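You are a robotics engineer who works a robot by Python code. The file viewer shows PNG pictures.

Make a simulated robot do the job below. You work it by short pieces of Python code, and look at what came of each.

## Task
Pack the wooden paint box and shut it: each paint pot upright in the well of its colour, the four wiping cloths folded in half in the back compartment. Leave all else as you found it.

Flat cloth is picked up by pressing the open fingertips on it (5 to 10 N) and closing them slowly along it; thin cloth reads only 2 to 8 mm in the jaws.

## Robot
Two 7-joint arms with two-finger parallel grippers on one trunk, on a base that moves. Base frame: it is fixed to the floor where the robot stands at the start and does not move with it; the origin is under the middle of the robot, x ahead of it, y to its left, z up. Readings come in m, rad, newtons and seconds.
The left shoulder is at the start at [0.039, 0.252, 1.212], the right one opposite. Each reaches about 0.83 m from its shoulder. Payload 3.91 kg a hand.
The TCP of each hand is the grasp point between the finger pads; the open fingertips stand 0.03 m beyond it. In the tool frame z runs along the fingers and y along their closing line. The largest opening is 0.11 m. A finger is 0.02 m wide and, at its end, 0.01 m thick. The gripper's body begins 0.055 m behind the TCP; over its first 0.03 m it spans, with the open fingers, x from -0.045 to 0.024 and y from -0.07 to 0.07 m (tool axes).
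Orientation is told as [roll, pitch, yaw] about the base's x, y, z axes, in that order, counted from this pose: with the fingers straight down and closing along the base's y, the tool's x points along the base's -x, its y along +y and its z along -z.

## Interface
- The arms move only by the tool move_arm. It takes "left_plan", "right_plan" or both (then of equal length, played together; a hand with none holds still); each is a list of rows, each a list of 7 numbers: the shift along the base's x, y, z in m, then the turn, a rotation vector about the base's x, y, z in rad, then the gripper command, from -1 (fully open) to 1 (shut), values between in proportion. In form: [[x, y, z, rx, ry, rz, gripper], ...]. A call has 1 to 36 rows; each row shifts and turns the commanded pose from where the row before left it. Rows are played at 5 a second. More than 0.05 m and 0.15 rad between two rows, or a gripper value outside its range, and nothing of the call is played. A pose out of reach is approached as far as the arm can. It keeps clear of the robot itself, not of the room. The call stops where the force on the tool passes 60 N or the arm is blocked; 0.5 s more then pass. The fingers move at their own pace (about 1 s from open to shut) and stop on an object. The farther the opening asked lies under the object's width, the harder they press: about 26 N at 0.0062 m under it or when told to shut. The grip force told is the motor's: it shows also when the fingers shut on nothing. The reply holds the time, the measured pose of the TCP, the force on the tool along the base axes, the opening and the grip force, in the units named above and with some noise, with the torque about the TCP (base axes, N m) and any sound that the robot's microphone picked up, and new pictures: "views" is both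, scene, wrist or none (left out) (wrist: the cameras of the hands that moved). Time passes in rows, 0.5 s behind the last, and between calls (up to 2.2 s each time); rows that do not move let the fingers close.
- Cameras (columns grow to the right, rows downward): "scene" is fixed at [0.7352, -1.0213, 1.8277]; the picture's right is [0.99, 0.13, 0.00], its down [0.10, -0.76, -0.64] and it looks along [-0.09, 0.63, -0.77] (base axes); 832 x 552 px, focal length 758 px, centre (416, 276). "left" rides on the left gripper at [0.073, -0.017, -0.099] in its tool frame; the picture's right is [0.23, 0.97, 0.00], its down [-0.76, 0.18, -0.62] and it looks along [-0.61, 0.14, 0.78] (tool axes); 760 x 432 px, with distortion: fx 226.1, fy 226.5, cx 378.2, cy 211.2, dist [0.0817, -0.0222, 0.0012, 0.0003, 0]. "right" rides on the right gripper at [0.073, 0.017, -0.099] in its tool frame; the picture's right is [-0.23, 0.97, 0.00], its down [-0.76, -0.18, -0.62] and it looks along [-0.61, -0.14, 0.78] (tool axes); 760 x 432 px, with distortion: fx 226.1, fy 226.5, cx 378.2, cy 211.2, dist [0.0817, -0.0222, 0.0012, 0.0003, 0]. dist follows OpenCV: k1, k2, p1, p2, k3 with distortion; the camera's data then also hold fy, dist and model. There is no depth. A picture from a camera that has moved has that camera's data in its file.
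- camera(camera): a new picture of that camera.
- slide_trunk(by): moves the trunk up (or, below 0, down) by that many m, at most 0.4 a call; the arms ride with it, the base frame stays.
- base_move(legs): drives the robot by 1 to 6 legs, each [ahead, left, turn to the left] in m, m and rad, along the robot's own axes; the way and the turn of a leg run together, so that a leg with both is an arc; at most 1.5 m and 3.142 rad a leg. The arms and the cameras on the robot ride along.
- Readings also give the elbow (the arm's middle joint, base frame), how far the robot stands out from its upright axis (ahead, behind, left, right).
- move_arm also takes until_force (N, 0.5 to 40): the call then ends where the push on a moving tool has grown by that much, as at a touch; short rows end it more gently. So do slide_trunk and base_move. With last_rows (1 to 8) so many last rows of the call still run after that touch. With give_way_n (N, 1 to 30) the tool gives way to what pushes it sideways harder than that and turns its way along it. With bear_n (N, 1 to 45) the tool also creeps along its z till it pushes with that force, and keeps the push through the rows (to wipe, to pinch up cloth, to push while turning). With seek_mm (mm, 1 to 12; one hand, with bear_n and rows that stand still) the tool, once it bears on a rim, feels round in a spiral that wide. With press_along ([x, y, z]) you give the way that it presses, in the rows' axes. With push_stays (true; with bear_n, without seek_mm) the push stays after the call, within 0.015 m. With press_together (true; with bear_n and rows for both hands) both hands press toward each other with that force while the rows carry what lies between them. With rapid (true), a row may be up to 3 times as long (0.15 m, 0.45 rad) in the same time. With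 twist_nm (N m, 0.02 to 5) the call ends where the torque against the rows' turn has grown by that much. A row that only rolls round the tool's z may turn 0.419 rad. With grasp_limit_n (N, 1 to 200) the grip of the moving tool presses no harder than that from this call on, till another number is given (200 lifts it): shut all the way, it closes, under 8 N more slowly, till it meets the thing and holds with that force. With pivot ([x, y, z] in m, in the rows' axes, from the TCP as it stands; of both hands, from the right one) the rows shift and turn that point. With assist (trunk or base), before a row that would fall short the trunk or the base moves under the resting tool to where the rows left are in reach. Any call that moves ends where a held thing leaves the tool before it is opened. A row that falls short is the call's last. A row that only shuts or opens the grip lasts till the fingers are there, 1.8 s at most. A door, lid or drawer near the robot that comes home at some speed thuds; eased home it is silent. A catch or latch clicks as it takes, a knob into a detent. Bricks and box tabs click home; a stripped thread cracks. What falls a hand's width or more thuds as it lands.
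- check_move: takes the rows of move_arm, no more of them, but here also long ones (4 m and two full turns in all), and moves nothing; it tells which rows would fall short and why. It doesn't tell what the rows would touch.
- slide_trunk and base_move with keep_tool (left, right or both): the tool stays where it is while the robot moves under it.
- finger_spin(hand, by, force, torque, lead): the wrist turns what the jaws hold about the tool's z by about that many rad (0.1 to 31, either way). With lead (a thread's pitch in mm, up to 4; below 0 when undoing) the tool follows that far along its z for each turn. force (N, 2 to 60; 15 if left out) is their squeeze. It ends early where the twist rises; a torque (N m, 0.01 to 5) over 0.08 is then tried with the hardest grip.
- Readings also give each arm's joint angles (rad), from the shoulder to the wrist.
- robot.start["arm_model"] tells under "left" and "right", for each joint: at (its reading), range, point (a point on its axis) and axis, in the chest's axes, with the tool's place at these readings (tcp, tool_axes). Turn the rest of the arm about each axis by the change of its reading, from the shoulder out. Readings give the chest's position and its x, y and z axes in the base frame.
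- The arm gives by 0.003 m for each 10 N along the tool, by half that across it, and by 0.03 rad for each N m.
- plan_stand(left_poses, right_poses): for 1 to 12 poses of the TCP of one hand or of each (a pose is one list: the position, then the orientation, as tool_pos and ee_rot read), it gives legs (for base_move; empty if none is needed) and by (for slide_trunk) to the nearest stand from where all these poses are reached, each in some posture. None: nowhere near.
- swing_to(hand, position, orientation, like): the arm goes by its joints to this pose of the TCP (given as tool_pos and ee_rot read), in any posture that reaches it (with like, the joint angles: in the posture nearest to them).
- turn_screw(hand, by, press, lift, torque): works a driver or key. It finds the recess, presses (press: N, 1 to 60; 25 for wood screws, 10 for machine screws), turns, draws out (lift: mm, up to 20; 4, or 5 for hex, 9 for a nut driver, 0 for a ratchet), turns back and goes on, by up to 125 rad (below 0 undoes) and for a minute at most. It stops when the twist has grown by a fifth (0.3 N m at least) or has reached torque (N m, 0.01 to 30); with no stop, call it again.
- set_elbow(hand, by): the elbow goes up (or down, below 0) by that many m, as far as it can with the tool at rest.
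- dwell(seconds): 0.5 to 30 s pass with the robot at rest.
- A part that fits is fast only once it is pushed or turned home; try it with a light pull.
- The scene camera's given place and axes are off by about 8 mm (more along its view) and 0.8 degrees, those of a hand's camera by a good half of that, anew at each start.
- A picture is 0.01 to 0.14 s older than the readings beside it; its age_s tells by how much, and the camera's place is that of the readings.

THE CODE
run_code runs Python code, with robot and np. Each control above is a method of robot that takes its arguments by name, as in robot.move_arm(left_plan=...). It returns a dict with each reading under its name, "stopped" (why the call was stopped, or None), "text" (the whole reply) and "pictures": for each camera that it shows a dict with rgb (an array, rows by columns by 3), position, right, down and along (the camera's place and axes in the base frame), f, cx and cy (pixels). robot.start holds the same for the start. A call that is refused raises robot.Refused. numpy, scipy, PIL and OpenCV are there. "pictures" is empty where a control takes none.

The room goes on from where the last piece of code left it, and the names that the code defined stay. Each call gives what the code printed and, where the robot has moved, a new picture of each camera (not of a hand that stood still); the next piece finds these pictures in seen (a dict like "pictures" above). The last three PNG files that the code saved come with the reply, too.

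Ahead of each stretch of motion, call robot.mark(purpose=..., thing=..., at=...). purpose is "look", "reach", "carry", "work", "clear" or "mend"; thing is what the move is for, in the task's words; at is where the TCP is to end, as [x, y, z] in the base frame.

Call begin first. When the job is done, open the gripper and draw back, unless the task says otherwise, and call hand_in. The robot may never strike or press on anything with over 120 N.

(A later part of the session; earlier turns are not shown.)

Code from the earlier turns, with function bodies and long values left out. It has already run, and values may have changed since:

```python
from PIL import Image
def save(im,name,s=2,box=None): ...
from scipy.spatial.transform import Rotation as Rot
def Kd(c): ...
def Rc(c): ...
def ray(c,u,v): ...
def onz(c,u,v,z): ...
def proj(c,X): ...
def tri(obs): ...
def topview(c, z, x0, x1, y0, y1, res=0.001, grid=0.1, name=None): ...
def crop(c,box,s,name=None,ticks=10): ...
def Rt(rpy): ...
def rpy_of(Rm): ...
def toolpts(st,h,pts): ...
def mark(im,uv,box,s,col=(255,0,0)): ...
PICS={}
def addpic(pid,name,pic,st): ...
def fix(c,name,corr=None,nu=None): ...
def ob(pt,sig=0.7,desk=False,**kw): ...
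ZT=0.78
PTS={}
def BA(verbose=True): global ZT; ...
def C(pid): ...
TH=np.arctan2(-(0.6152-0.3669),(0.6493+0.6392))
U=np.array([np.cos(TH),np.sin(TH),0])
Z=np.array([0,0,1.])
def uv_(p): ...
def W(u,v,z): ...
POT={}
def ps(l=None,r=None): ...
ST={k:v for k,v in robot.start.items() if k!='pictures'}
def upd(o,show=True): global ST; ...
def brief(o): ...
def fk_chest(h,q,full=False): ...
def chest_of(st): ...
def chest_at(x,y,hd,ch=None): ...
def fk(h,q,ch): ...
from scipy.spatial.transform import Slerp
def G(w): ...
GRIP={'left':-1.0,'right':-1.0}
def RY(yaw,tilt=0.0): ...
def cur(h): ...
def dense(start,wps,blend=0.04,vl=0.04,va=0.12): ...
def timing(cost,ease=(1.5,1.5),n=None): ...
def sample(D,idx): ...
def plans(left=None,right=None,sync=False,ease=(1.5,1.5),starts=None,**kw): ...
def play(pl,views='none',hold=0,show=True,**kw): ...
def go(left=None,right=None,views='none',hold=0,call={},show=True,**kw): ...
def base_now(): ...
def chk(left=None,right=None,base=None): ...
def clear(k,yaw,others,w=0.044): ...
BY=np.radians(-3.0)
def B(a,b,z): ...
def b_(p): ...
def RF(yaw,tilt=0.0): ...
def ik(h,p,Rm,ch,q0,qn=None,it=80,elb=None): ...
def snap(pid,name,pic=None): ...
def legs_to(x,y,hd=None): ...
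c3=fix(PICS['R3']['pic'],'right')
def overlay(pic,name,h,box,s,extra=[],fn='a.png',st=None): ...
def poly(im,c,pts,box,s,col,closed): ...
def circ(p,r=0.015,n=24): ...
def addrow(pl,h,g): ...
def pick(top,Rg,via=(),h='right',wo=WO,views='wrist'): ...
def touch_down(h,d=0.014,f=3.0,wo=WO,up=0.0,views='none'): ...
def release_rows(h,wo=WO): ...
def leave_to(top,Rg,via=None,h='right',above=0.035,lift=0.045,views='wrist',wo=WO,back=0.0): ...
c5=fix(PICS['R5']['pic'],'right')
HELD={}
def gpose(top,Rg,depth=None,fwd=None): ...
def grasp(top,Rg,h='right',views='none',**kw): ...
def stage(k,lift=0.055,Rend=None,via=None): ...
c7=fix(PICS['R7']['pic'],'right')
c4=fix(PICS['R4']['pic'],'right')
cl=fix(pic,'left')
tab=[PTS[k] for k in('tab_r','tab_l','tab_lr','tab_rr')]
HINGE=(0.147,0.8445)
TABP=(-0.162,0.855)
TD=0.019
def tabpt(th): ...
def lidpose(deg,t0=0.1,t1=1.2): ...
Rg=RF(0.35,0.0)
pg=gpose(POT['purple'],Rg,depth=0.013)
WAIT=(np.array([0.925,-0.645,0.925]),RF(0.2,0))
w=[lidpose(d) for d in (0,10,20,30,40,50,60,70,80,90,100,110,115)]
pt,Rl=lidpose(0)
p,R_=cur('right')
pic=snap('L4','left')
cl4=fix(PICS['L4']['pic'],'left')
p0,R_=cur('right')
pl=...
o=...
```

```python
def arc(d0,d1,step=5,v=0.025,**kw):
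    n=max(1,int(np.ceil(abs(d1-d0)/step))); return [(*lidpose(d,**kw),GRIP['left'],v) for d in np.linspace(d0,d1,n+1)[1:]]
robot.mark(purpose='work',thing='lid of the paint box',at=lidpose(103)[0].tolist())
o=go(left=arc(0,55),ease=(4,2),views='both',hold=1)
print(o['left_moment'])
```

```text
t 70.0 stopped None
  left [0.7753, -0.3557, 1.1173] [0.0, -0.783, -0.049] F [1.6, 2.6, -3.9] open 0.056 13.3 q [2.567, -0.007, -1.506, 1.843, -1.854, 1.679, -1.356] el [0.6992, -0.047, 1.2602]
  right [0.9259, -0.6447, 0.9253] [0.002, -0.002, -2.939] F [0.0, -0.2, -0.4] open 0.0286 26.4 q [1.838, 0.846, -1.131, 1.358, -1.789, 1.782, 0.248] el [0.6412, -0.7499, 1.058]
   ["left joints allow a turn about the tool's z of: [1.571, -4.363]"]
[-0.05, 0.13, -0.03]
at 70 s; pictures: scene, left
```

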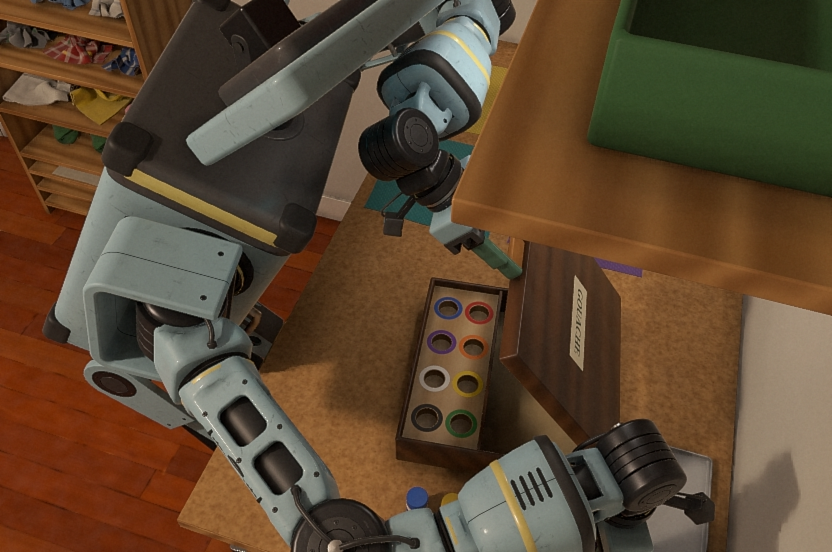

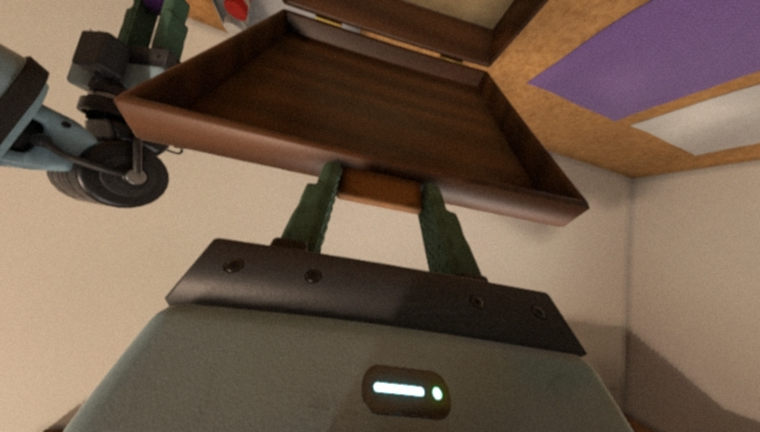

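```python
pic=snap('L5','left'); cl5=fix(pic,'left'); snap('S5','scene')
def onu(c,a,b,u):
    o,r=ray(c,a,b); return o+r*(u-o@U)/(r@U)
for a,b in[(45,431),(80,403),(630,418),(650,431),(630,322),(632,178),(380,431)]:
    X=onu(cl5,a,b,1.225); print((a,b),X,uv_(X))
pc=dict(pic); pc['rgb']=np.clip(pic['rgb'].astype(float)*1.5,0,255).astype(np.uint8)
Image.fromarray(np.hstack([crop(pc,(0,312,160,432),5),crop(pc,(580,312,740,432),5)])).save('a.png')
crop(PICS['S5']['pic'],(380,230,640,480),5,'b.png')
crop(pic,(290,120,480,250),6,'c.png')
```

```text
(45, 431) [ 1.0978 -0.777   1.5016] [ 1.225  -0.5552]
(80, 403) [ 1.1048 -0.7405  1.458 ] [ 1.225  -0.5181]
(630, 418) [1.3528 0.546  1.5196] [1.225  0.7921]
(650, 431) [1.3711 0.6412 1.56  ] [1.225  0.8891]
(630, 322) [1.3509 0.5365 1.2448] [1.225  0.7824]
(632, 178) [1.3484 0.5236 0.7768] [1.225  0.7693]
(380, 431) [ 1.2022 -0.2353  1.5298] [ 1.225  -0.0036]
at 70 s; pictures: a.png, b.png, c.png
```

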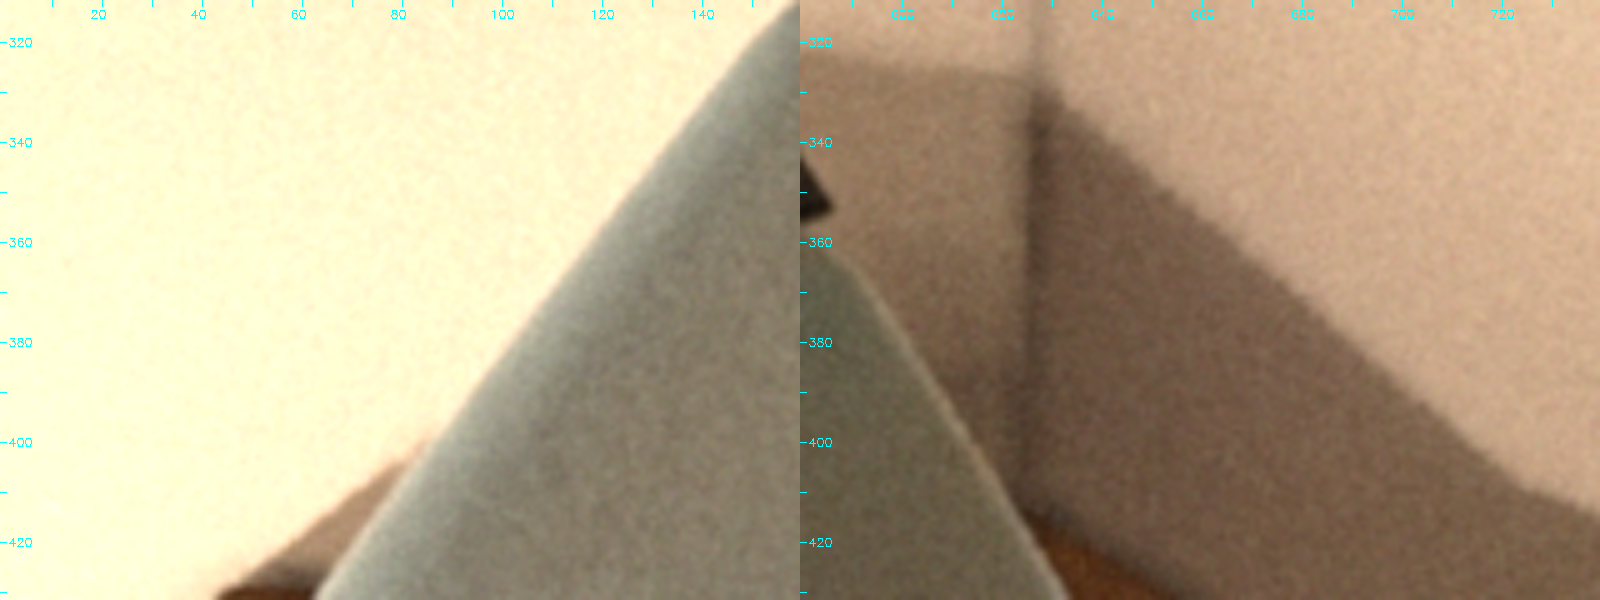

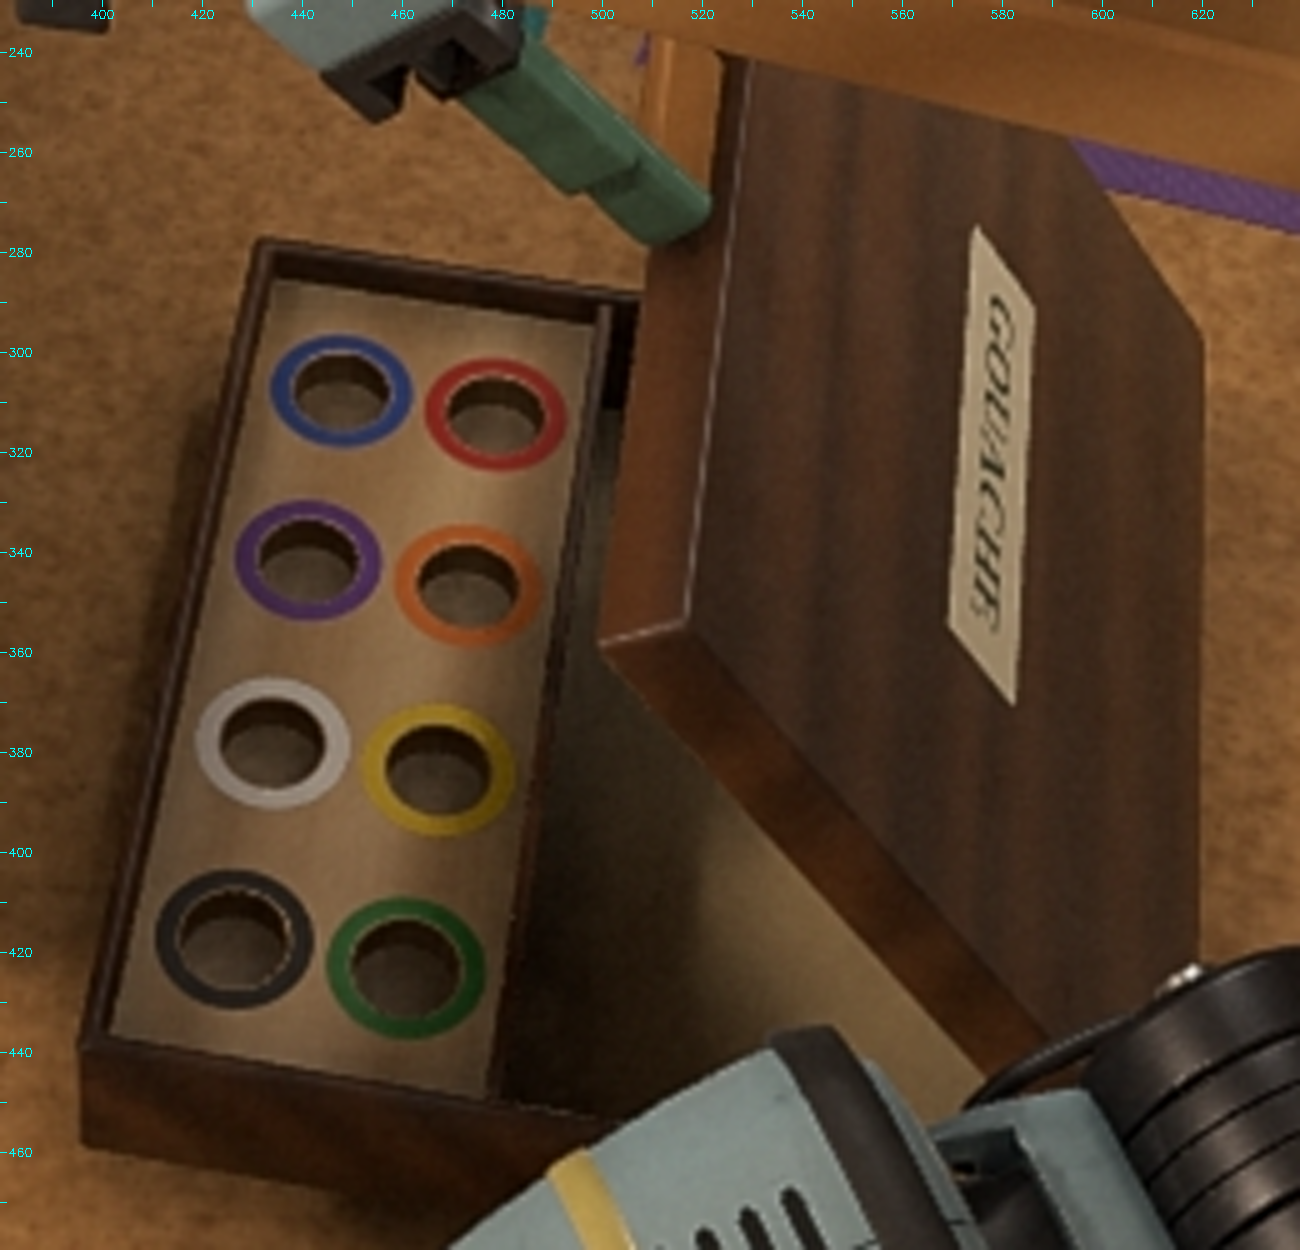

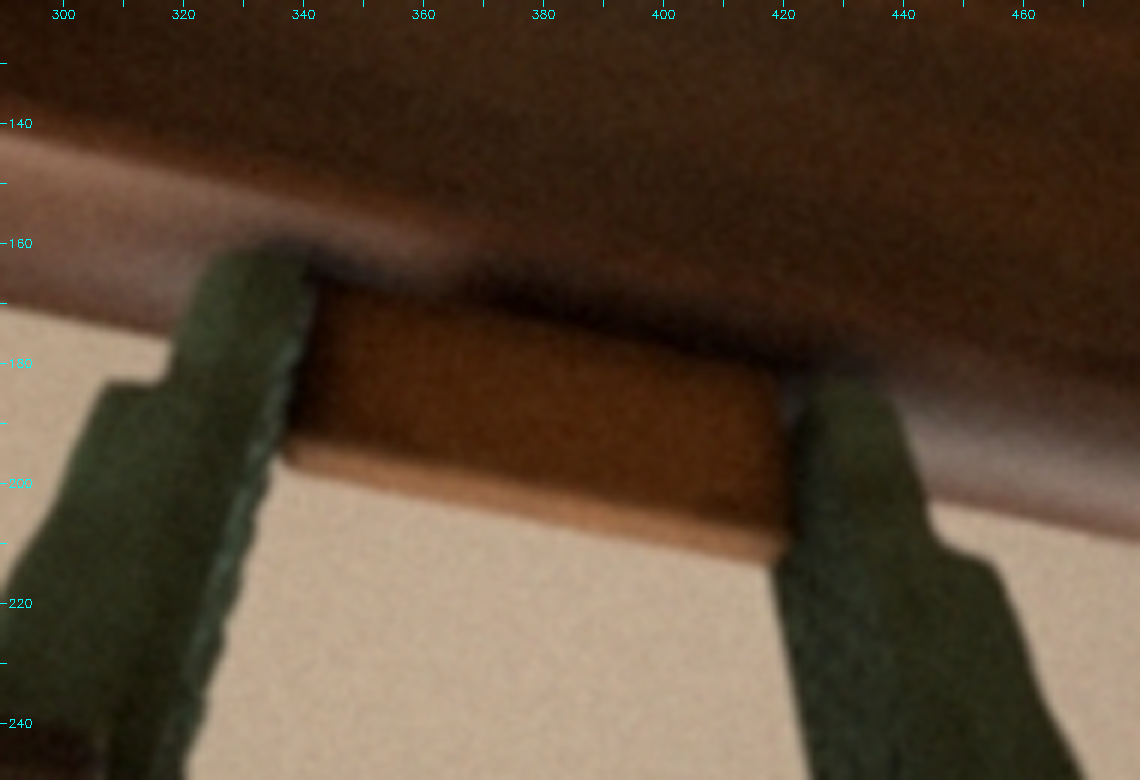

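```python
def intool(pic,h,a,b,y,st=None):
    st=st or ST; c=fix(pic,h); o,r=ray(c,a,b); p=np.array(st[h+'_tool_pos']); Rm=Rt(st[h+'_ee_rot'])
    o=Rm.T@(o-p); r=Rm.T@r; return o+r*(y-o[1])/r[1]
def tabedge(pic,pr,pl_,wid=0.055):
    c=fix(pic,'left'); p,Rm=cur('left'); o,r1=ray(c,*pr); _,r2=ray(c,*pl_)
    o=Rm.T@(o-p); r1=Rm.T@r1; r2=Rm.T@r2
    s=np.linalg.lstsq(np.c_[-r1,r2],np.array([0,wid,0]),rcond=None)[0]
    return o+0.5*(r1*s[0]+r2*s[1])
for nm,a,b in [('outer low',(337.5,194),(421,209)),('outer up',(337,198),(419,214)),('root low',(342,166),(419,182))]:
    t=tabedge(pic,a,b); p,Rm=cur('left'); w_=b_(p+Rm@t); print(nm,t,w_,'r',np.hypot(w_[0]-HINGE[0],w_[2]-HINGE[1]),'ang',np.degrees(np.arctan2(w_[2]-HINGE[1],HINGE[0]-w_[0])))
Sc=C('S0')
print('front right seam corner',b_(onz(Sc,380+80/5-.5,230+1048/5-.5,0.8445)),b_(onz(Sc,380+258/5-.5,230+238/5-.5,0.8445)),b_(onz(Sc,380+82/5-.5,230+1142/5-.5,ZT)))
```

```text
outer low [-0.0034  0.0008  0.0167] [-0.0195  0.003   1.1078] r 0.3115074399266542 ang 57.69874173529977
outer up [-0.0071  0.0009  0.0167] [-0.0168  0.0031  1.1104] r 0.3123508883143569 ang 58.36706954366294
root low [ 0.0043 -0.0003  0.0384] [-0.0096  0.0019  1.087 ] r 0.28866973697118875 ang 57.15763477107618
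front right seam corner [-0.1438 -0.1554  0.8445] [-0.1434  0.1501  0.8445] [-0.1446 -0.152   0.7789]
at 70 s; pictures: none, as the robot has not moved
```

```python
w=[(p+[0,0.0007,0],R_,g,v) for p,R_,g,v in arc(55,92)]
o=go(left=w,ease=(2,2),views='none',hold=2)
print(o['left_moment'])
if not o['stopped']:
    pts=[cur('left')[0]]+[lidpose(d)[0]+[0,0.0007,0] for d in np.arange(93.5,112,1.5)]
    rows=[[*(pts[i+1]-pts[i]),0,0,0,GRIP['left']] for i in range(len(pts)-1)]
    o=play({'left':rows},'both',until_force=2.2)
    p,Rm=cur('left'); t=b_(p+TD*Rm[:,2]); print('lid angle',np.degrees(np.arctan2(t[2]-HINGE[1],HINGE[0]-t[0]))-1.95)
```

```text
t 72.5 stopped None
  left [0.9578, -0.3668, 1.1598] [0.002, -1.206, -0.06] F [-0.2, 1.5, -0.5] open 0.056 13.2 q [2.534, -0.04, -1.73, 1.431, -2.316, 1.335, -1.557] el [0.706, -0.058, 1.244]
  right [0.9256, -0.6447, 0.9254] [0.002, -0.002, -2.939] F [0.1, -0.3, -0.4] open 0.0286 26.1 q [1.838, 0.846, -1.131, 1.358, -1.789, 1.78, 0.248] el [0.6412, -0.7499, 1.058]
   ["left joints allow a turn about the tool's z of: [1.571, -4.887]"]
[0.0, 0.21, -0.01]
t 74.6 stopped stopped in row 5 (left hand): the force on the tool changed by as much as was asked; the commanded pose now lies on the row's line, as far along as the tool got
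  left [0.9877, -0.3681, 1.1564] [0.002, -1.208, -0.059] F [0.1, -1.3, -1.1] open 0.056 12.7 q [2.505, -0.066, -1.745, 1.312, -2.327, 1.262, -1.607] el [0.709, -0.0661, 1.2341]
  right [0.9257, -0.6451, 0.9252] [0.002, -0.002, -2.939] F [0.1, 0.0, -0.5] open 0.0286 25.9 q [1.838, 0.846, -1.131, 1.358, -1.789, 1.78, 0.248] el [0.6412, -0.7499, 1.058]
   ["left joints allow a turn about the tool's z of: [1.571, -4.887]", "stopped in row 5 (left hand): the force on the tool changed by as much as was asked; the commanded pose now lies on the row's line, as far along as the tool got"]
lid angle 97.33260275113136
at 75 s; pictures: scene, left
```

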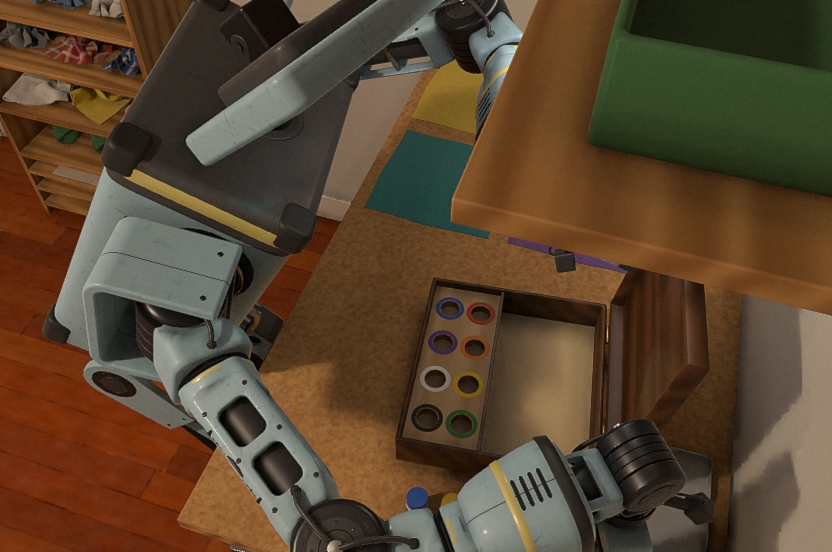

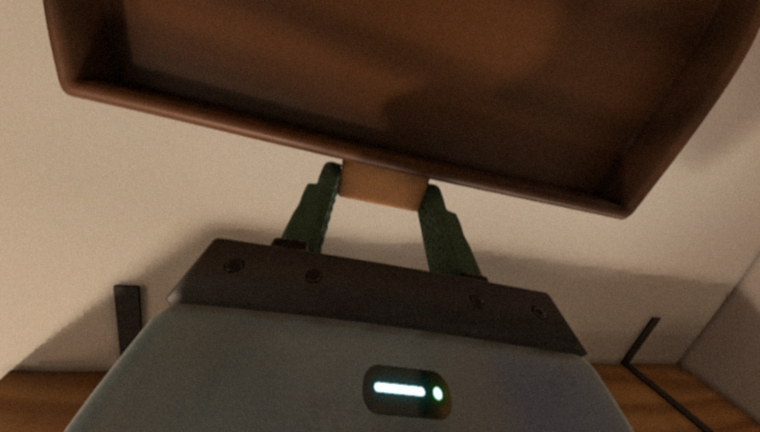

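```python
def lidang():
    p,Rm=cur('left'); t=b_(p+TD*Rm[:,2]); return np.degrees(np.arctan2(t[2]-HINGE[1],HINGE[0]-t[0]))-1.95
a0=lidang(); ds=np.arange(a0,a0+12.1,1.0); pts=[lidpose(d)[0] for d in ds]
rows=[[*(pts[i+1]-pts[i]+[0,-0.0001,0]),0,0,0,GRIP['left']] for i in range(len(pts)-1)]
o=play({'left':rows},'both',until_force=2.2); print(lidang(),o['left_moment'])
```

```text
t 76.3 stopped stopped in row 6 (left hand): the force on the tool changed by as much as was asked; the commanded pose now lies on the row's line, as far along as the tool got
  left [1.0071, -0.3694, 1.1526] [0.002, -1.201, -0.059] F [-0.5, 0.0, -1.7] open 0.056 12.3 q [2.48, -0.091, -1.752, 1.218, -2.323, 1.21, -1.653] el [0.711, -0.075, 1.226]
  right [0.9256, -0.645, 0.9253] [0.002, -0.002, -2.939] F [-0.2, -0.2, -0.4] open 0.0286 26.5 q [1.838, 0.846, -1.131, 1.358, -1.789, 1.78, 0.248] el [0.6412, -0.7499, 1.058]
   ["left joints allow a turn about the tool's z of: [1.396, -5.061]", "stopped in row 6 (left hand): the force on the tool changed by as much as was asked; the commanded pose now lies on the row's line, as far along as the tool got"]
101.0003251608778 [0.06, 0.22, 0.09]
at 76 s; pictures: scene, left
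```

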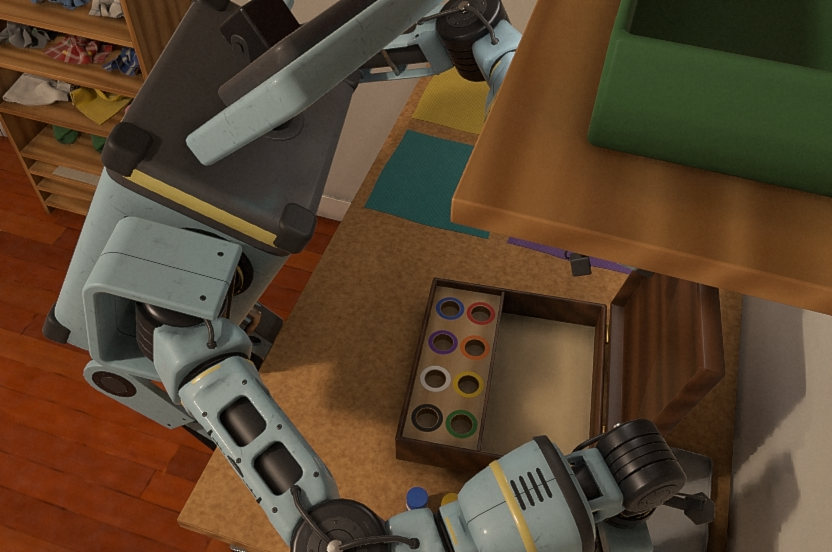

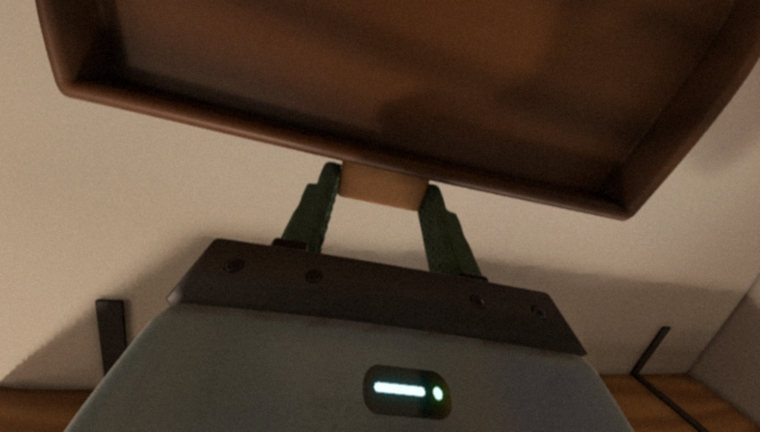

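```python
a0=lidang(); ds=np.arange(a0,a0+9.1,0.75); pts=[lidpose(d)[0] for d in ds]
rows=[[*(pts[i+1]-pts[i]),0,0,0,GRIP['left']] for i in range(len(pts)-1)]
o=play({'left':rows},'both',until_force=2.5); print(lidang(),o['left_moment'])
crop(o['pictures']['scene'],(380,250,760,480),4,'a.png');
```

```text
t 77.2 stopped stopped in row 2 (left hand): the force on the tool changed by as much as was asked; the commanded pose now lies on the row's line, as far along as the tool got
  left [1.0078, -0.3699, 1.1529] [0.004, -1.201, -0.063] F [-0.2, -0.6, -2.7] open 0.056 13.2 q [2.48, -0.093, -1.752, 1.216, -2.321, 1.206, -1.656] el [0.711, -0.075, 1.226]
  right [0.9257, -0.6451, 0.9252] [0.002, -0.002, -2.939] F [-0.2, -0.2, -0.4] open 0.0286 25.7 q [1.838, 0.846, -1.131, 1.358, -1.789, 1.782, 0.248] el [0.6412, -0.7499, 1.058]
   ["left joints allow a turn about the tool's z of: [1.396, -5.061]", "stopped in row 2 (left hand): the force on the tool changed by as much as was asked; the commanded pose now lies on the row's line, as far along as the tool got"]
101.11866731425536 [0.05, 0.2, -0.09]
at 77 s; pictures: scene, a.png
```

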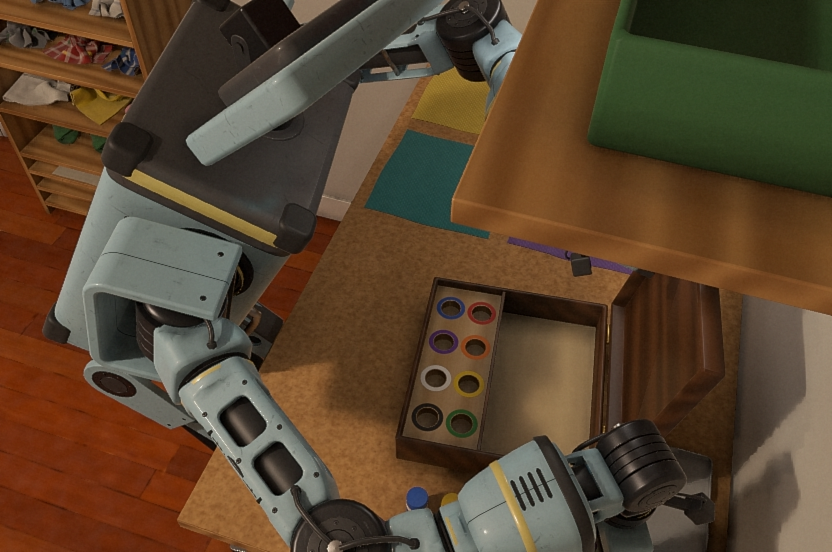

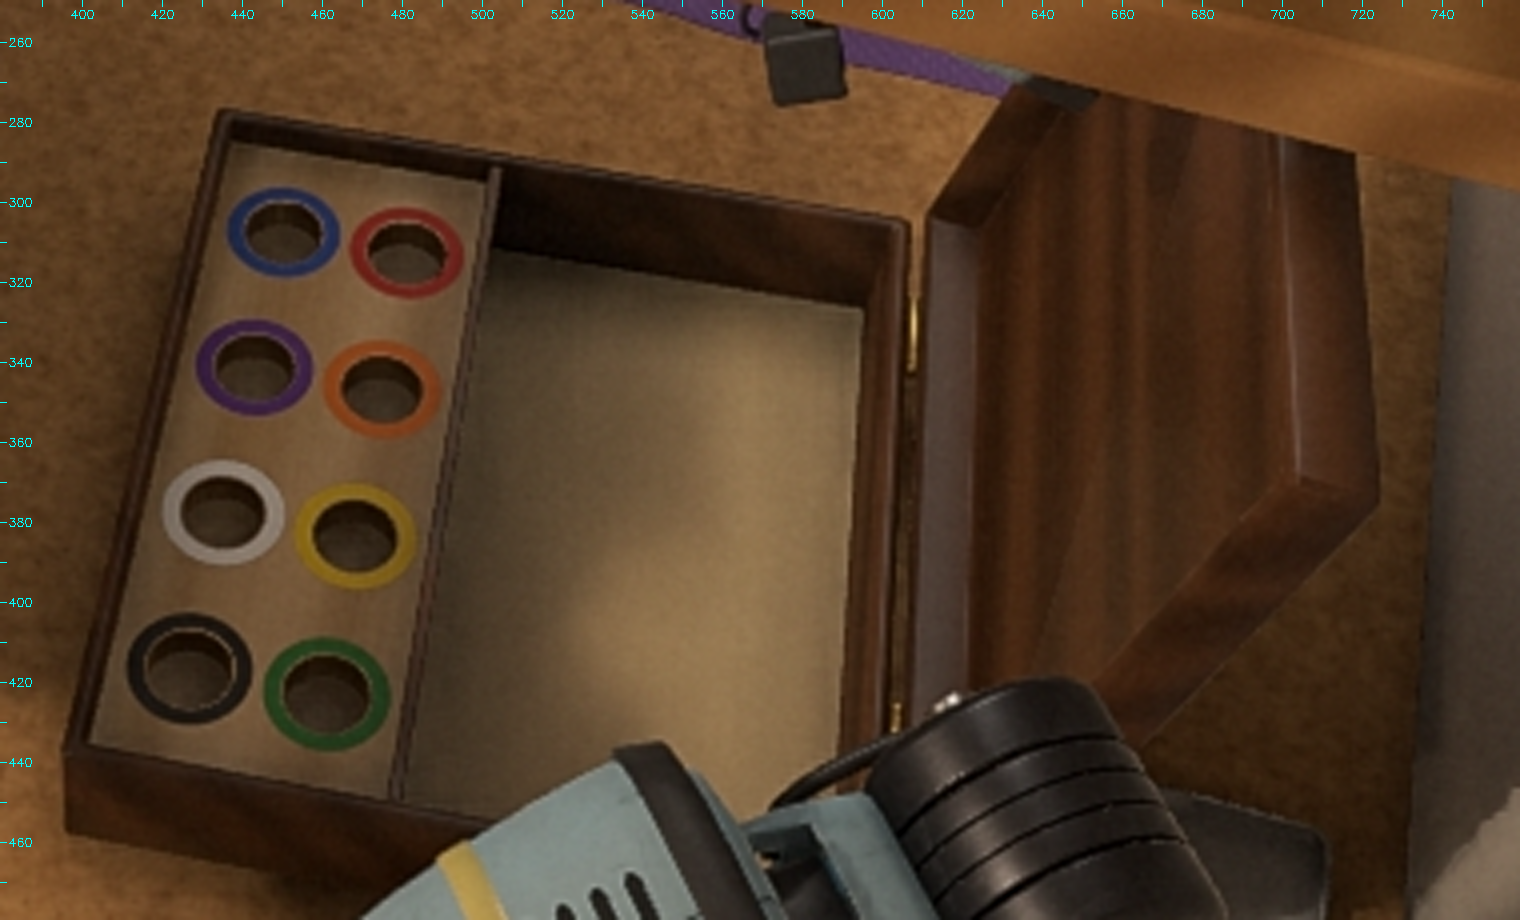

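```python
LIDHOLD=cur('left'); LIDQ=list(ST['left_joint angles']); LIDBASE=base_now()
# gripper body width from the picture
pr=PICS['R3']
for a,b in[(125,367),(657,315),(582,234),(180,294),(65,431),(748,431),(128,372),(650,320)]:
    c=fix(pr['pic'],'right'); o_,r_=ray(c,a,b); p=np.array(pr['st']['right_tool_pos']); Rm=Rt(pr['st']['right_ee_rot']); o_=Rm.T@(o_-p); r_=Rm.T@r_
    print((a,b),o_+r_*(0.02-o_[0])/r_[0])
def RC(az,side,tilt=0.0):
    "closing line along azimuth az, camera on the left (+1) or right (-1), fingers leaning forward by tilt"
    return RY(az,tilt)@Rot.from_euler('z',side*np.pi/2).as_matrix()
print(RC(0,1)[:,0],RC(0,-1)[:,0])
def arm_geo(h,p,Rm,ch,sw):
    "elbow for swivel sw (0: level outward, + down)"
    s=1 if h=='left' else -1
    sh=ch[0]+ch[1]@np.array([0.02,0.252*s,0]); wr=p-Rm[:,2]*0.19; d=np.linalg.norm(wr-sh); e=(wr-sh)/d
    l1,l2=0.334,0.309
    if d>l1+l2: return None
    x=(l1*l1-l2*l2+d*d)/(2*d); r=np.sqrt(l1*l1-x*x); out=np.cross(Z,e)*s; out/=np.linalg.norm(out); dn=np.cross(e,out); dn*=-np.sign(dn[2])
    return sh+e*x+r*(np.cos(sw)*out+np.sin(sw)*dn),d
def solve(h,p,Rm,base,sw,side):
    ch=chest_at(*base); g=arm_geo(h,p,Rm,ch,sw)
    if g is None: return None
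    outer=(side==1)==(h=='left')
    q,e,J=ik(h,p,Rm,ch,[1.8,0.5,-1.3,1.6,-1.8,1.5,2.0 if outer else -1.0],elb=g[0][2])
    return q,e,J[3][0],g[1]
def stand(u,v,rel): p=W(u,v,0); return (p[0],p[1],TH+rel)
CL={'teal':(0.636,0.236),'purple':(0.921,0.232),'yellow':(0.636,0.527),'white':(0.924,0.526)}
HS=0.095
for side in (-1,1):
  print('cameras on', 'left' if side>0 else 'right')
  for k,sd in [('teal',(0.30,0.12,0.0)),('purple',(0.36,0.14,0.0)),('yellow',(0.26,0.17,0.5)),('white',(0.37,0.33,0.2))]:
    for h,s in(('left',1),('right',-1)):
        r=solve(h,W(CL[k][0],CL[k][1]+s*HS,0.81),RC(TH,side),stand(*sd),0.3,side)
        print(' ',k,h,None if r is None else (np.round(r[0],2),round(r[1],3),np.round(uv_(r[2]),3),round(r[2][2],2),round(r[3],3)))
  for a,z,tl in((0.13,0.9,0.45),(0.025,0.815,0.5)):
    for h,s in(('left',1),('right',-1)):
        Rm=RC(BY,side,tl); r=solve(h,B(a,s*HS,z)-0.03*Rm[:,2],Rm,stand(0.34,-0.08,0),0.3,side)
        print('  box',h,None if r is None else (np.round(r[0],2),round(r[1],3),np.round(uv_(r[2]),3),round(r[2][2],2),round(r[3],3)))
```

```text
(125, 367) [ 0.02   -0.0572 -0.0719]
(657, 315) [ 0.02    0.0535 -0.0726]
(582, 234) [ 0.02    0.0544 -0.0531]
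(180, 294) [ 0.02   -0.0573 -0.0531]
(65, 431) [ 0.02   -0.0611 -0.0833]
(748, 431) [ 0.02    0.0526 -0.0885]
(128, 372) [ 0.02   -0.0552 -0.0731]
(650, 320) [ 0.02    0.0519 -0.0733]
[-0.  1.  0.] [-0. -1.  0.]
cameras on right
  teal left (array([ 1.34,  0.93, -1.16,  2.4 , -2.02,  1.73, -0.23]), np.float64(0.0), array([0.541, 0.622]), np.float64(0.96), np.float64(0.288))
  teal right (array([ 1.24,  0.14, -1.15,  1.97, -2.32,  1.99,  2.98]), np.float64(0.023), array([ 0.6 , -0.15]), np.float64(0.86), np.float64(0.395))
  purple left (array([ 1.66,  0.57, -1.25,  1.52, -1.93,  1.63, -0.69]), np.float64(0.0), array([0.704, 0.547]), np.float64(0.99), np.float64(0.506))
  purple right (array([ 1.76,  0.11, -1.39,  1.21, -1.92,  1.59,  2.64]), np.float64(0.0), array([ 0.749, -0.119]), np.float64(1.0), np.float64(0.56))
  yellow left (array([ 1.62,  0.66, -1.21,  1.6 , -1.93,  1.64, -1.2 ]), np.float64(0.0), array([0.339, 0.706]), np.float64(0.99), np.float64(0.489))
  yellow right (array([ 1.2 , -0.16, -0.8 ,  1.47, -2.71,  1.99,  2.98]), np.float64(0.028), array([0.601, 0.154]), np.float64(0.87), np.float64(0.5))
  white left (array([ 1.72,  0.46, -1.27,  1.3 , -1.92,  1.6 , -0.98]), np.float64(0.0), array([0.652, 0.768]), np.float64(1.0), np.float64(0.546))
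  white right (array([ 1.76,  0.13, -1.38,  1.22, -1.92,  1.59,  2.83]), np.float64(0.0), array([0.803, 0.147]), np.float64(1.0), np.float64(0.558))
  box left (array([ 1.9 ,  0.08, -1.32,  1.3 , -2.25,  1.62, -0.31]), np.float64(0.0), array([0.74 , 0.168]), np.float64(1.05), np.float64(0.546))
  box right (array([ 1.83,  0.61, -1.2 ,  1.54, -2.09,  1.44,  2.29]), np.float64(0.0), array([ 0.692, -0.501]), np.float64(1.04), np.float64(0.501))
  box left (array([ 1.72,  0.14, -1.46,  1.69, -2.42,  1.69,  0.03]), np.float64(0.0), array([0.724, 0.188]), np.float64(0.99), np.float64(0.471))
  box right (array([ 1.5 ,  0.83, -1.15,  2.  , -2.33,  1.4 ,  2.5 ]), np.float64(0.0), array([ 0.622, -0.559]), np.float64(0.98), np.float64(0.398))
cameras on left
  teal left (array([ 1.34,  0.93, -1.16,  2.4 , -2.02,  1.73,  2.91]), np.float64(0.0), array([0.541, 0.622]), np.float64(0.96), np.float64(0.288))
  teal right (array([ 1.68,  0.19, -1.54,  2.01, -1.95,  1.69,  0.22]), np.float64(0.0), array([ 0.676, -0.164]), np.float64(0.97), np.float64(0.395))
  purple left (array([ 1.66,  0.57, -1.25,  1.52, -1.93,  1.63,  2.45]), np.float64(0.0), array([0.704, 0.547]), np.float64(0.99), np.float64(0.506))
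  purple right (array([ 1.76,  0.11, -1.39,  1.21, -1.92,  1.59, -0.5 ]), np.float64(0.0), array([ 0.749, -0.119]), np.float64(1.0), np.float64(0.56))
  yellow left (array([ 1.62,  0.65, -1.21,  1.6 , -1.93,  1.64,  1.94]), np.float64(0.0), array([0.339, 0.706]), np.float64(0.99), np.float64(0.489))
  yellow right (array([ 1.73,  0.08, -1.46,  1.55, -1.93,  1.64,  0.36]), np.float64(0.0), array([0.717, 0.134]), np.float64(0.99), np.float64(0.5))
  white left (array([ 1.72,  0.46, -1.27,  1.3 , -1.92,  1.6 ,  2.16]), np.float64(0.0), array([0.652, 0.768]), np.float64(1.0), np.float64(0.546))
  white right (array([ 1.76,  0.13, -1.38,  1.22, -1.92,  1.59, -0.31]), np.float64(0.0), array([0.803, 0.147]), np.float64(1.0), np.float64(0.558))
  box left (array([ 1.9 ,  0.08, -1.32,  1.3 , -2.25,  1.62,  2.84]), np.float64(0.0), array([0.74 , 0.168]), np.float64(1.05), np.float64(0.546))
  box right (array([ 1.83,  0.61, -1.2 ,  1.54, -2.09,  1.44, -0.85]), np.float64(0.0), array([ 0.692, -0.501]), np.float64(1.04), np.float64(0.501))
  box left (array([ 1.52,  0.09, -1.24,  1.68, -2.64,  1.82,  2.98]), np.float64(0.0), array([0.698, 0.174]), np.float64(0.93), np.float64(0.471))
  box right (array([ 1.5 ,  0.83, -1.15,  1.99, -2.33,  1.4 , -0.64]), np.float64(0.0), array([ 0.622, -0.558]), np.float64(0.98), np.float64(0.398))
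at 77 s; pictures: none, as the robot has not moved
```

```python
s0=PICS['S0']['st']; Sc=C('S0')
for a,b in[(433,233),(463,197),(495,235),(465,267)]:
    o_,r_=ray(Sc,90+a/3-.5,b/3-.5)
    for y in(-0.035,-0.061):
        X=o_+r_*(y-o_[1])/r_[1]; print((a,b),y,Rt(s0['left_ee_rot']).T@(X-s0['left_tool_pos']))
b0=base_now()
for hs in(0.08,0.09,0.095,0.10,0.105,0.11):
    cx,cy=b0[0]+0.45,b0[1]
    wl=[([cx,cy+0.25,1.0],RY(0.0,0.3)),([cx,cy+0.2,0.9],RC(0,-1)),([cx,cy+hs,0.85],RC(0,-1))]
    wr=[([cx,cy-0.25,1.0],RC(0.6,1)),([cx,cy-0.2,0.9],RC(0,1)),([cx,cy-hs,0.85],RC(0,1))]
    print(hs,chk(left=wl,right=wr)[:200])
```

```text
(433, 233) -0.035 [ 0.1028 -0.0034 -0.1017]
(433, 233) -0.061 [ 0.0921 -0.0294 -0.1211]
(463, 197) -0.035 [ 0.0824 -0.0035 -0.1263]
(463, 197) -0.061 [ 0.0723 -0.0295 -0.145 ]
(495, 235) -0.035 [ 0.0685 -0.0036 -0.104 ]
(495, 235) -0.061 [ 0.0588 -0.0296 -0.1234]
(465, 267) -0.035 [ 0.0886 -0.0035 -0.0814]
(465, 267) -0.061 [ 0.0783 -0.0295 -0.1013]
0.08 every row is in reach
0.09 every row is in reach
0.095 every row is in reach
0.1 every row is in reach
0.105 every row is in reach
0.11 every row is in reach
at 77 s; pictures: scene
```

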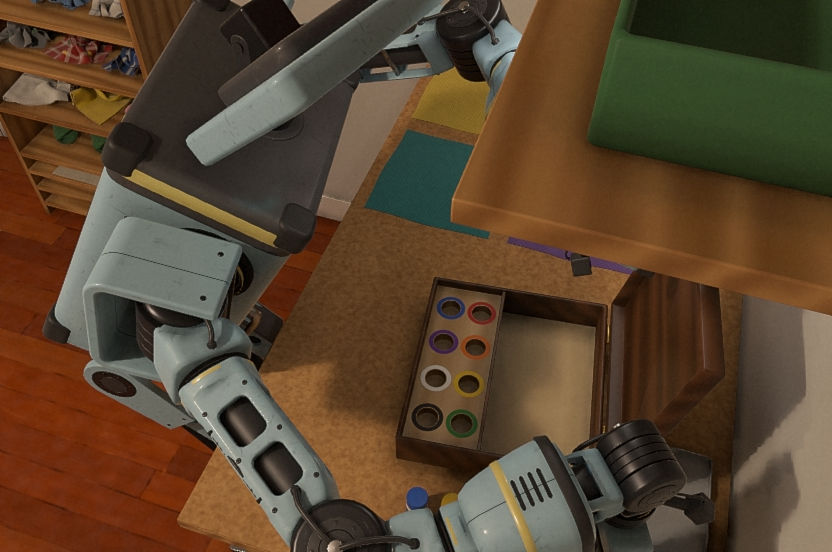

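```python
p0,R_=cur('left'); park=np.array([0.72,0.03,0.95]); Rp=RC(TH,-1)
Rm=Slerp([0,1],Rot.from_matrix([R_,Rp]))(0.35).as_matrix()
w=[(p0-0.06*R_[:,2],R_,G(0.076),0.025),(np.array([0.83,-0.2,1.12]),Rm,G(0.07),0.045),(park,Rp,G(0.06),0.045)]
print(chk(left=w))
robot.mark(purpose='clear',thing='lid of the paint box',at=park.tolist())
GRIP['left']=G(0.076); pl=plans(left=w,va=0.14); pl['left']=np.vstack([release_rows('left',0.076),pl['left']])
o=play(pl,'both',grasp_limit_n=200)
snap('S6','scene'); crop(PICS['S6']['pic'],(380,260,640,480),6,'a.png');
```

```text
every row is in reach
t 81.9 stopped None
  left [0.7195, 0.0301, 0.9499] [0.007, -0.007, 1.382] F [-0.1, 0.0, 0.6] open 0.0621 0.1 q [2.244, 1.21, -1.627, 2.29, -1.464, 1.613, -0.677] el [0.55, 0.2861, 1.1261]
  right [0.9257, -0.6452, 0.9251] [0.002, -0.002, -2.939] F [0.0, -0.4, -0.3] open 0.0286 26.2 q [1.838, 0.846, -1.133, 1.358, -1.789, 1.78, 0.248] el [0.6412, -0.7499, 1.058]
   ["left joints allow a turn about the tool's z of: [2.269, -3.665]"]
at 82 s; pictures: scene, left, a.png
```

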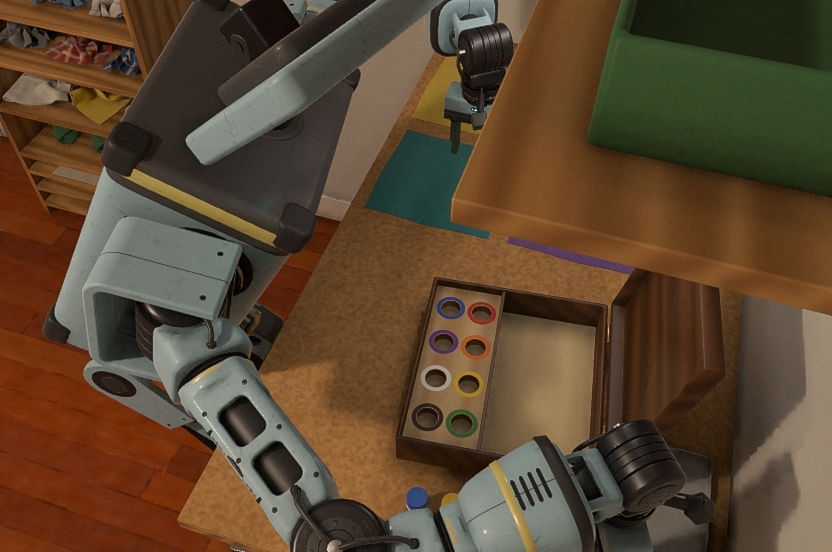

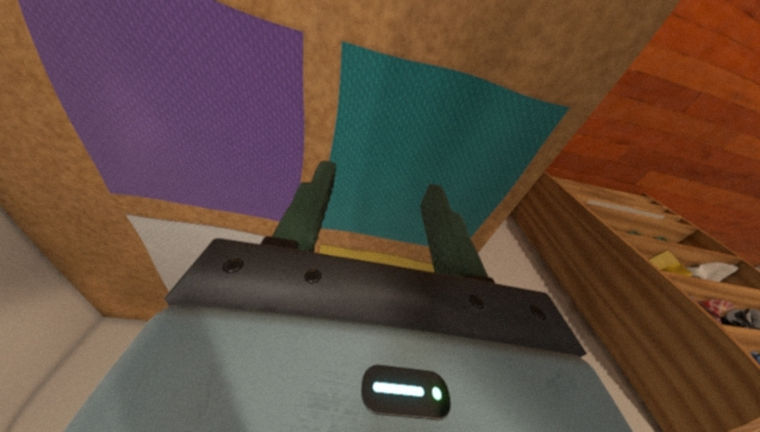

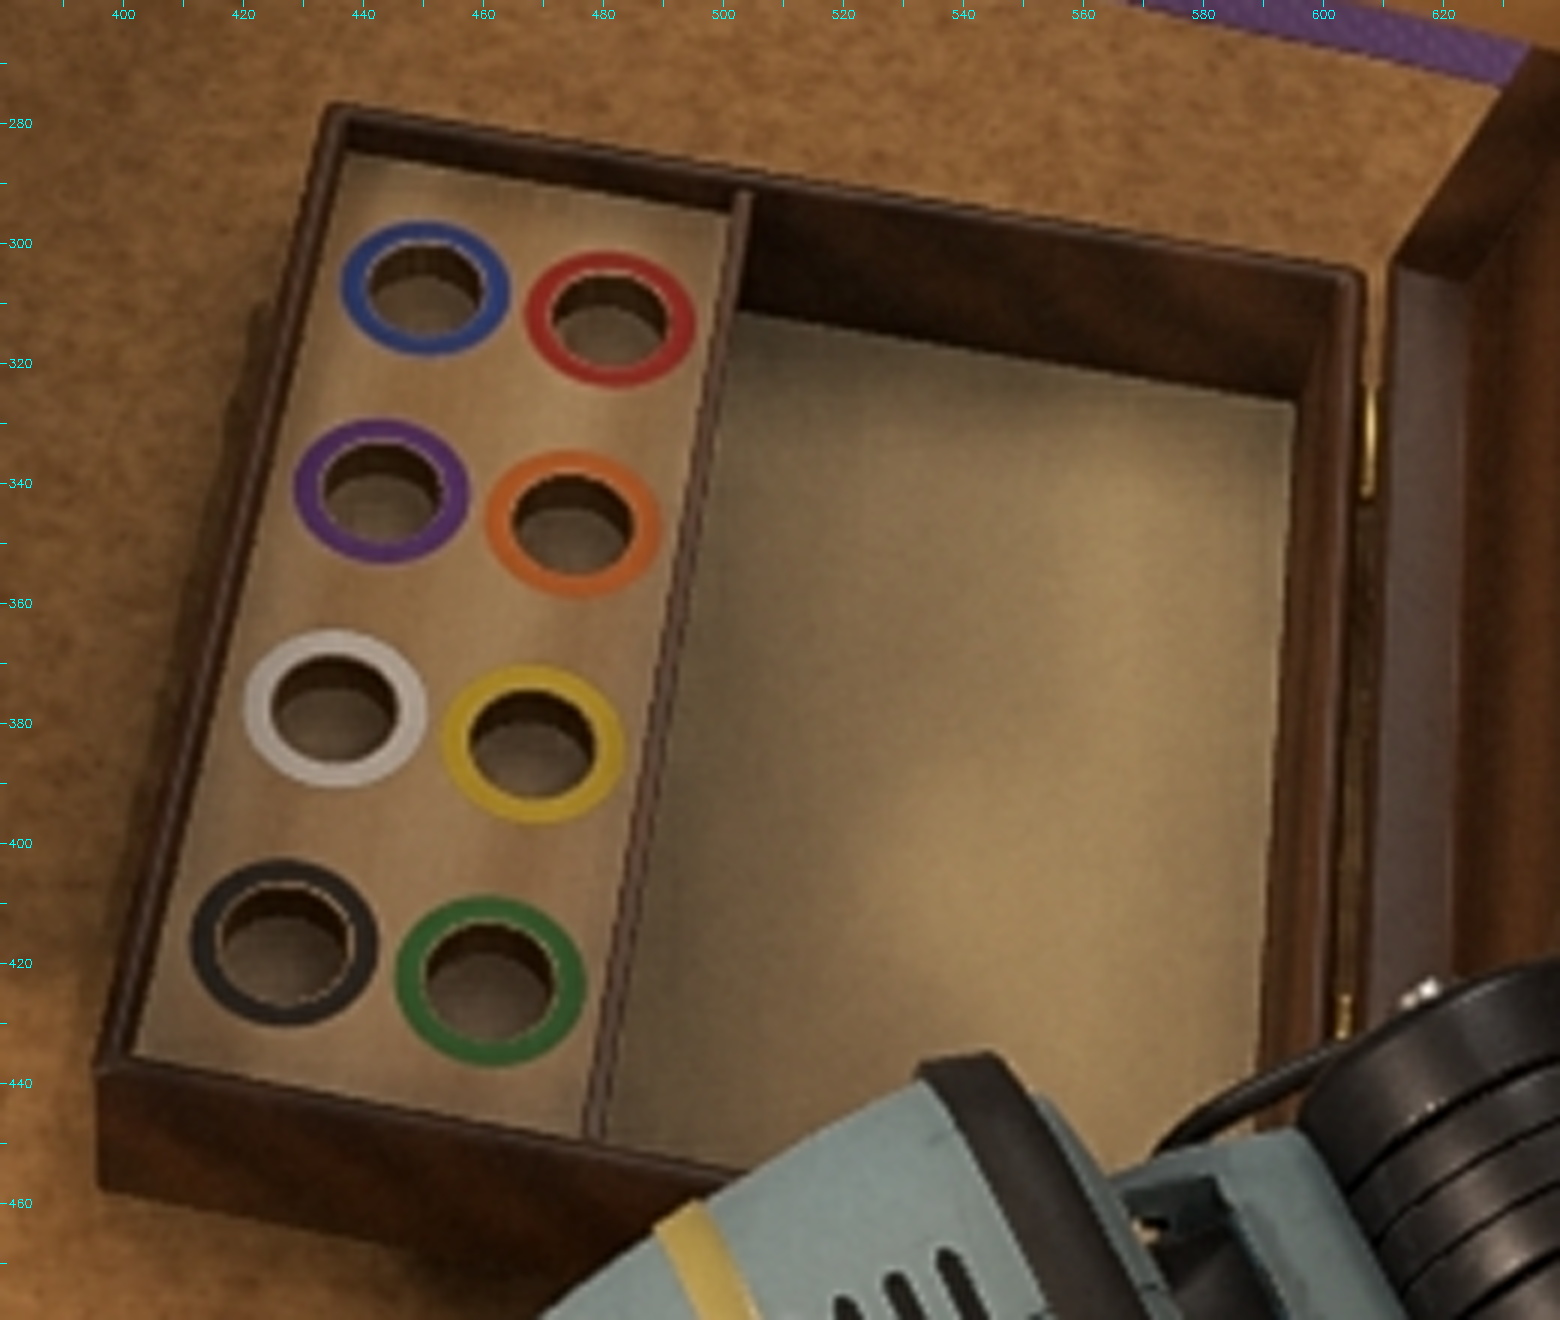

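```python
snap('L6','left',seen['left'])
Sc=C('S0'); f6=lambda a,b:(380+a/6-.5,260+b/6-.5)
ZR=0.8435
fl,bl,fr=[onz(Sc,*f6(*p),ZR) for p in[(330,102),(1366,268),(95,1068)]]
print(fl,bl,fr,np.degrees(np.arctan2(*(bl-fl)[[1,0]])),np.degrees(np.arctan2(*(fl-fr)[[1,0]]))-90,onz(Sc,*f6(99,1190),ZT))
BY=np.radians(-4.0); BX=np.array([np.cos(BY),np.sin(BY),0]); BYv=np.array([-np.sin(BY),np.cos(BY),0]); BC=(bl+fr)/2*[1,1,0]; print(BC)
wpx={'blue':(426,289),'red':(610,320),'purple':(382,491),'orange':(573,524),'white':(335,709),'yellow':(533,744),'black':(285,943),'green':(490,982)}
for z in(0.82,0.825,0.83):
    print(z,'insert edge',b_(onz(Sc,*f6(343,152),z)),b_(onz(Sc,*f6(731,212),z)),'mean b',np.mean([b_(onz(Sc,*f6(*p),z))[1] for p in wpx.values()]))
for z in(0.783,0.786,0.79): print('floor',b_(onz(Sc,*f6(740,311),z)),b_(onz(Sc,*f6(1297,403),z)))
print('inner rim',b_(onz(Sc,*f6(348,122),ZR)),b_(onz(Sc,*f6(1340,283),ZR)))
for z in(0.835,0.84): print('divider',b_(onz(Sc,*f6(745,192),z)),b_(onz(Sc,*f6(594,1137),z)))
ZW=0.825
WELL={k:onz(Sc,*f6(*p),ZW) for k,p in wpx.items()}
for k in WELL: print(k,WELL[k],b_(WELL[k]))
print('hole dia',np.linalg.norm(onz(Sc,*f6(271,709),ZW)-onz(Sc,*f6(399,709),ZW)),'ring',np.linalg.norm(onz(Sc,*f6(243,709),ZW)-onz(Sc,*f6(427,709),ZW)))
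print('hole depth',[ (z,b_(onz(Sc,*f6(335,688),z))-b_(onz(Sc,*f6(335,655),ZW))) for z in(0.80,0.805,0.81)])
```

```text
[ 0.6789 -0.1992  0.8435] [ 0.9654 -0.22    0.8435] [ 0.6563 -0.5043  0.8435] -4.144494429918828 -4.225693998932442 [ 0.6566 -0.5036  0.7789]
[ 0.8109 -0.3621  0.    ]
0.82 insert edge [-0.1389  0.1553  0.82  ] [-0.0281  0.156   0.82  ] mean b 0.006908678177139749
0.825 insert edge [-0.1384  0.1512  0.825 ] [-0.0281  0.1519  0.825 ] mean b 0.003595267717609485
0.83 insert edge [-0.1378  0.1472  0.83  ] [-0.028   0.1478  0.83  ] mean b 0.00028185725807924195
floor [-0.0212  0.1504  0.783 ] [0.1372 0.1498 0.783 ]
floor [-0.0212  0.1481  0.786 ] [0.1368 0.1474 0.786 ]
floor [-0.0212  0.145   0.79  ] [0.1362 0.1443 0.79  ]
inner rim [-0.1368  0.1472  0.8435] [0.1375 0.1459 0.8435]
divider [-0.0251  0.1517  0.835 ] [-0.0253 -0.1423  0.835 ]
divider [-0.0251  0.1476  0.84  ] [-0.0253 -0.1449  0.84  ]
blue [ 0.7114 -0.2471  0.825 ] [-0.1073  0.1078  0.825 ]
red [ 0.7625 -0.2511  0.825 ] [-0.056   0.1074  0.825 ]
purple [ 0.7063 -0.3162  0.825 ] [-0.1075  0.0385  0.825 ]
orange [ 0.7576 -0.3201  0.825 ] [-0.0561  0.0382  0.825 ]
white [ 0.7013 -0.3856  0.825 ] [-0.1077 -0.031   0.825 ]
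yellow [ 0.7526 -0.3893  0.825 ] [-0.0563 -0.0312  0.825 ]
black [ 0.6964 -0.4546  0.825 ] [-0.1077 -0.1002  0.825 ]
green [ 0.7476 -0.4588  0.825 ] [-0.0563 -0.1008  0.825 ]
hole dia 0.03288088872022085 ring 0.04726627907513287
hole depth [(0.8, array([-0.0003,  0.006 , -0.025 ])), (0.805, array([ 0.0001,  0.0028, -0.02  ])), (0.81, array([ 0.0005, -0.0004, -0.015 ]))]
at 82 s; pictures: none, as the robot has not moved
```

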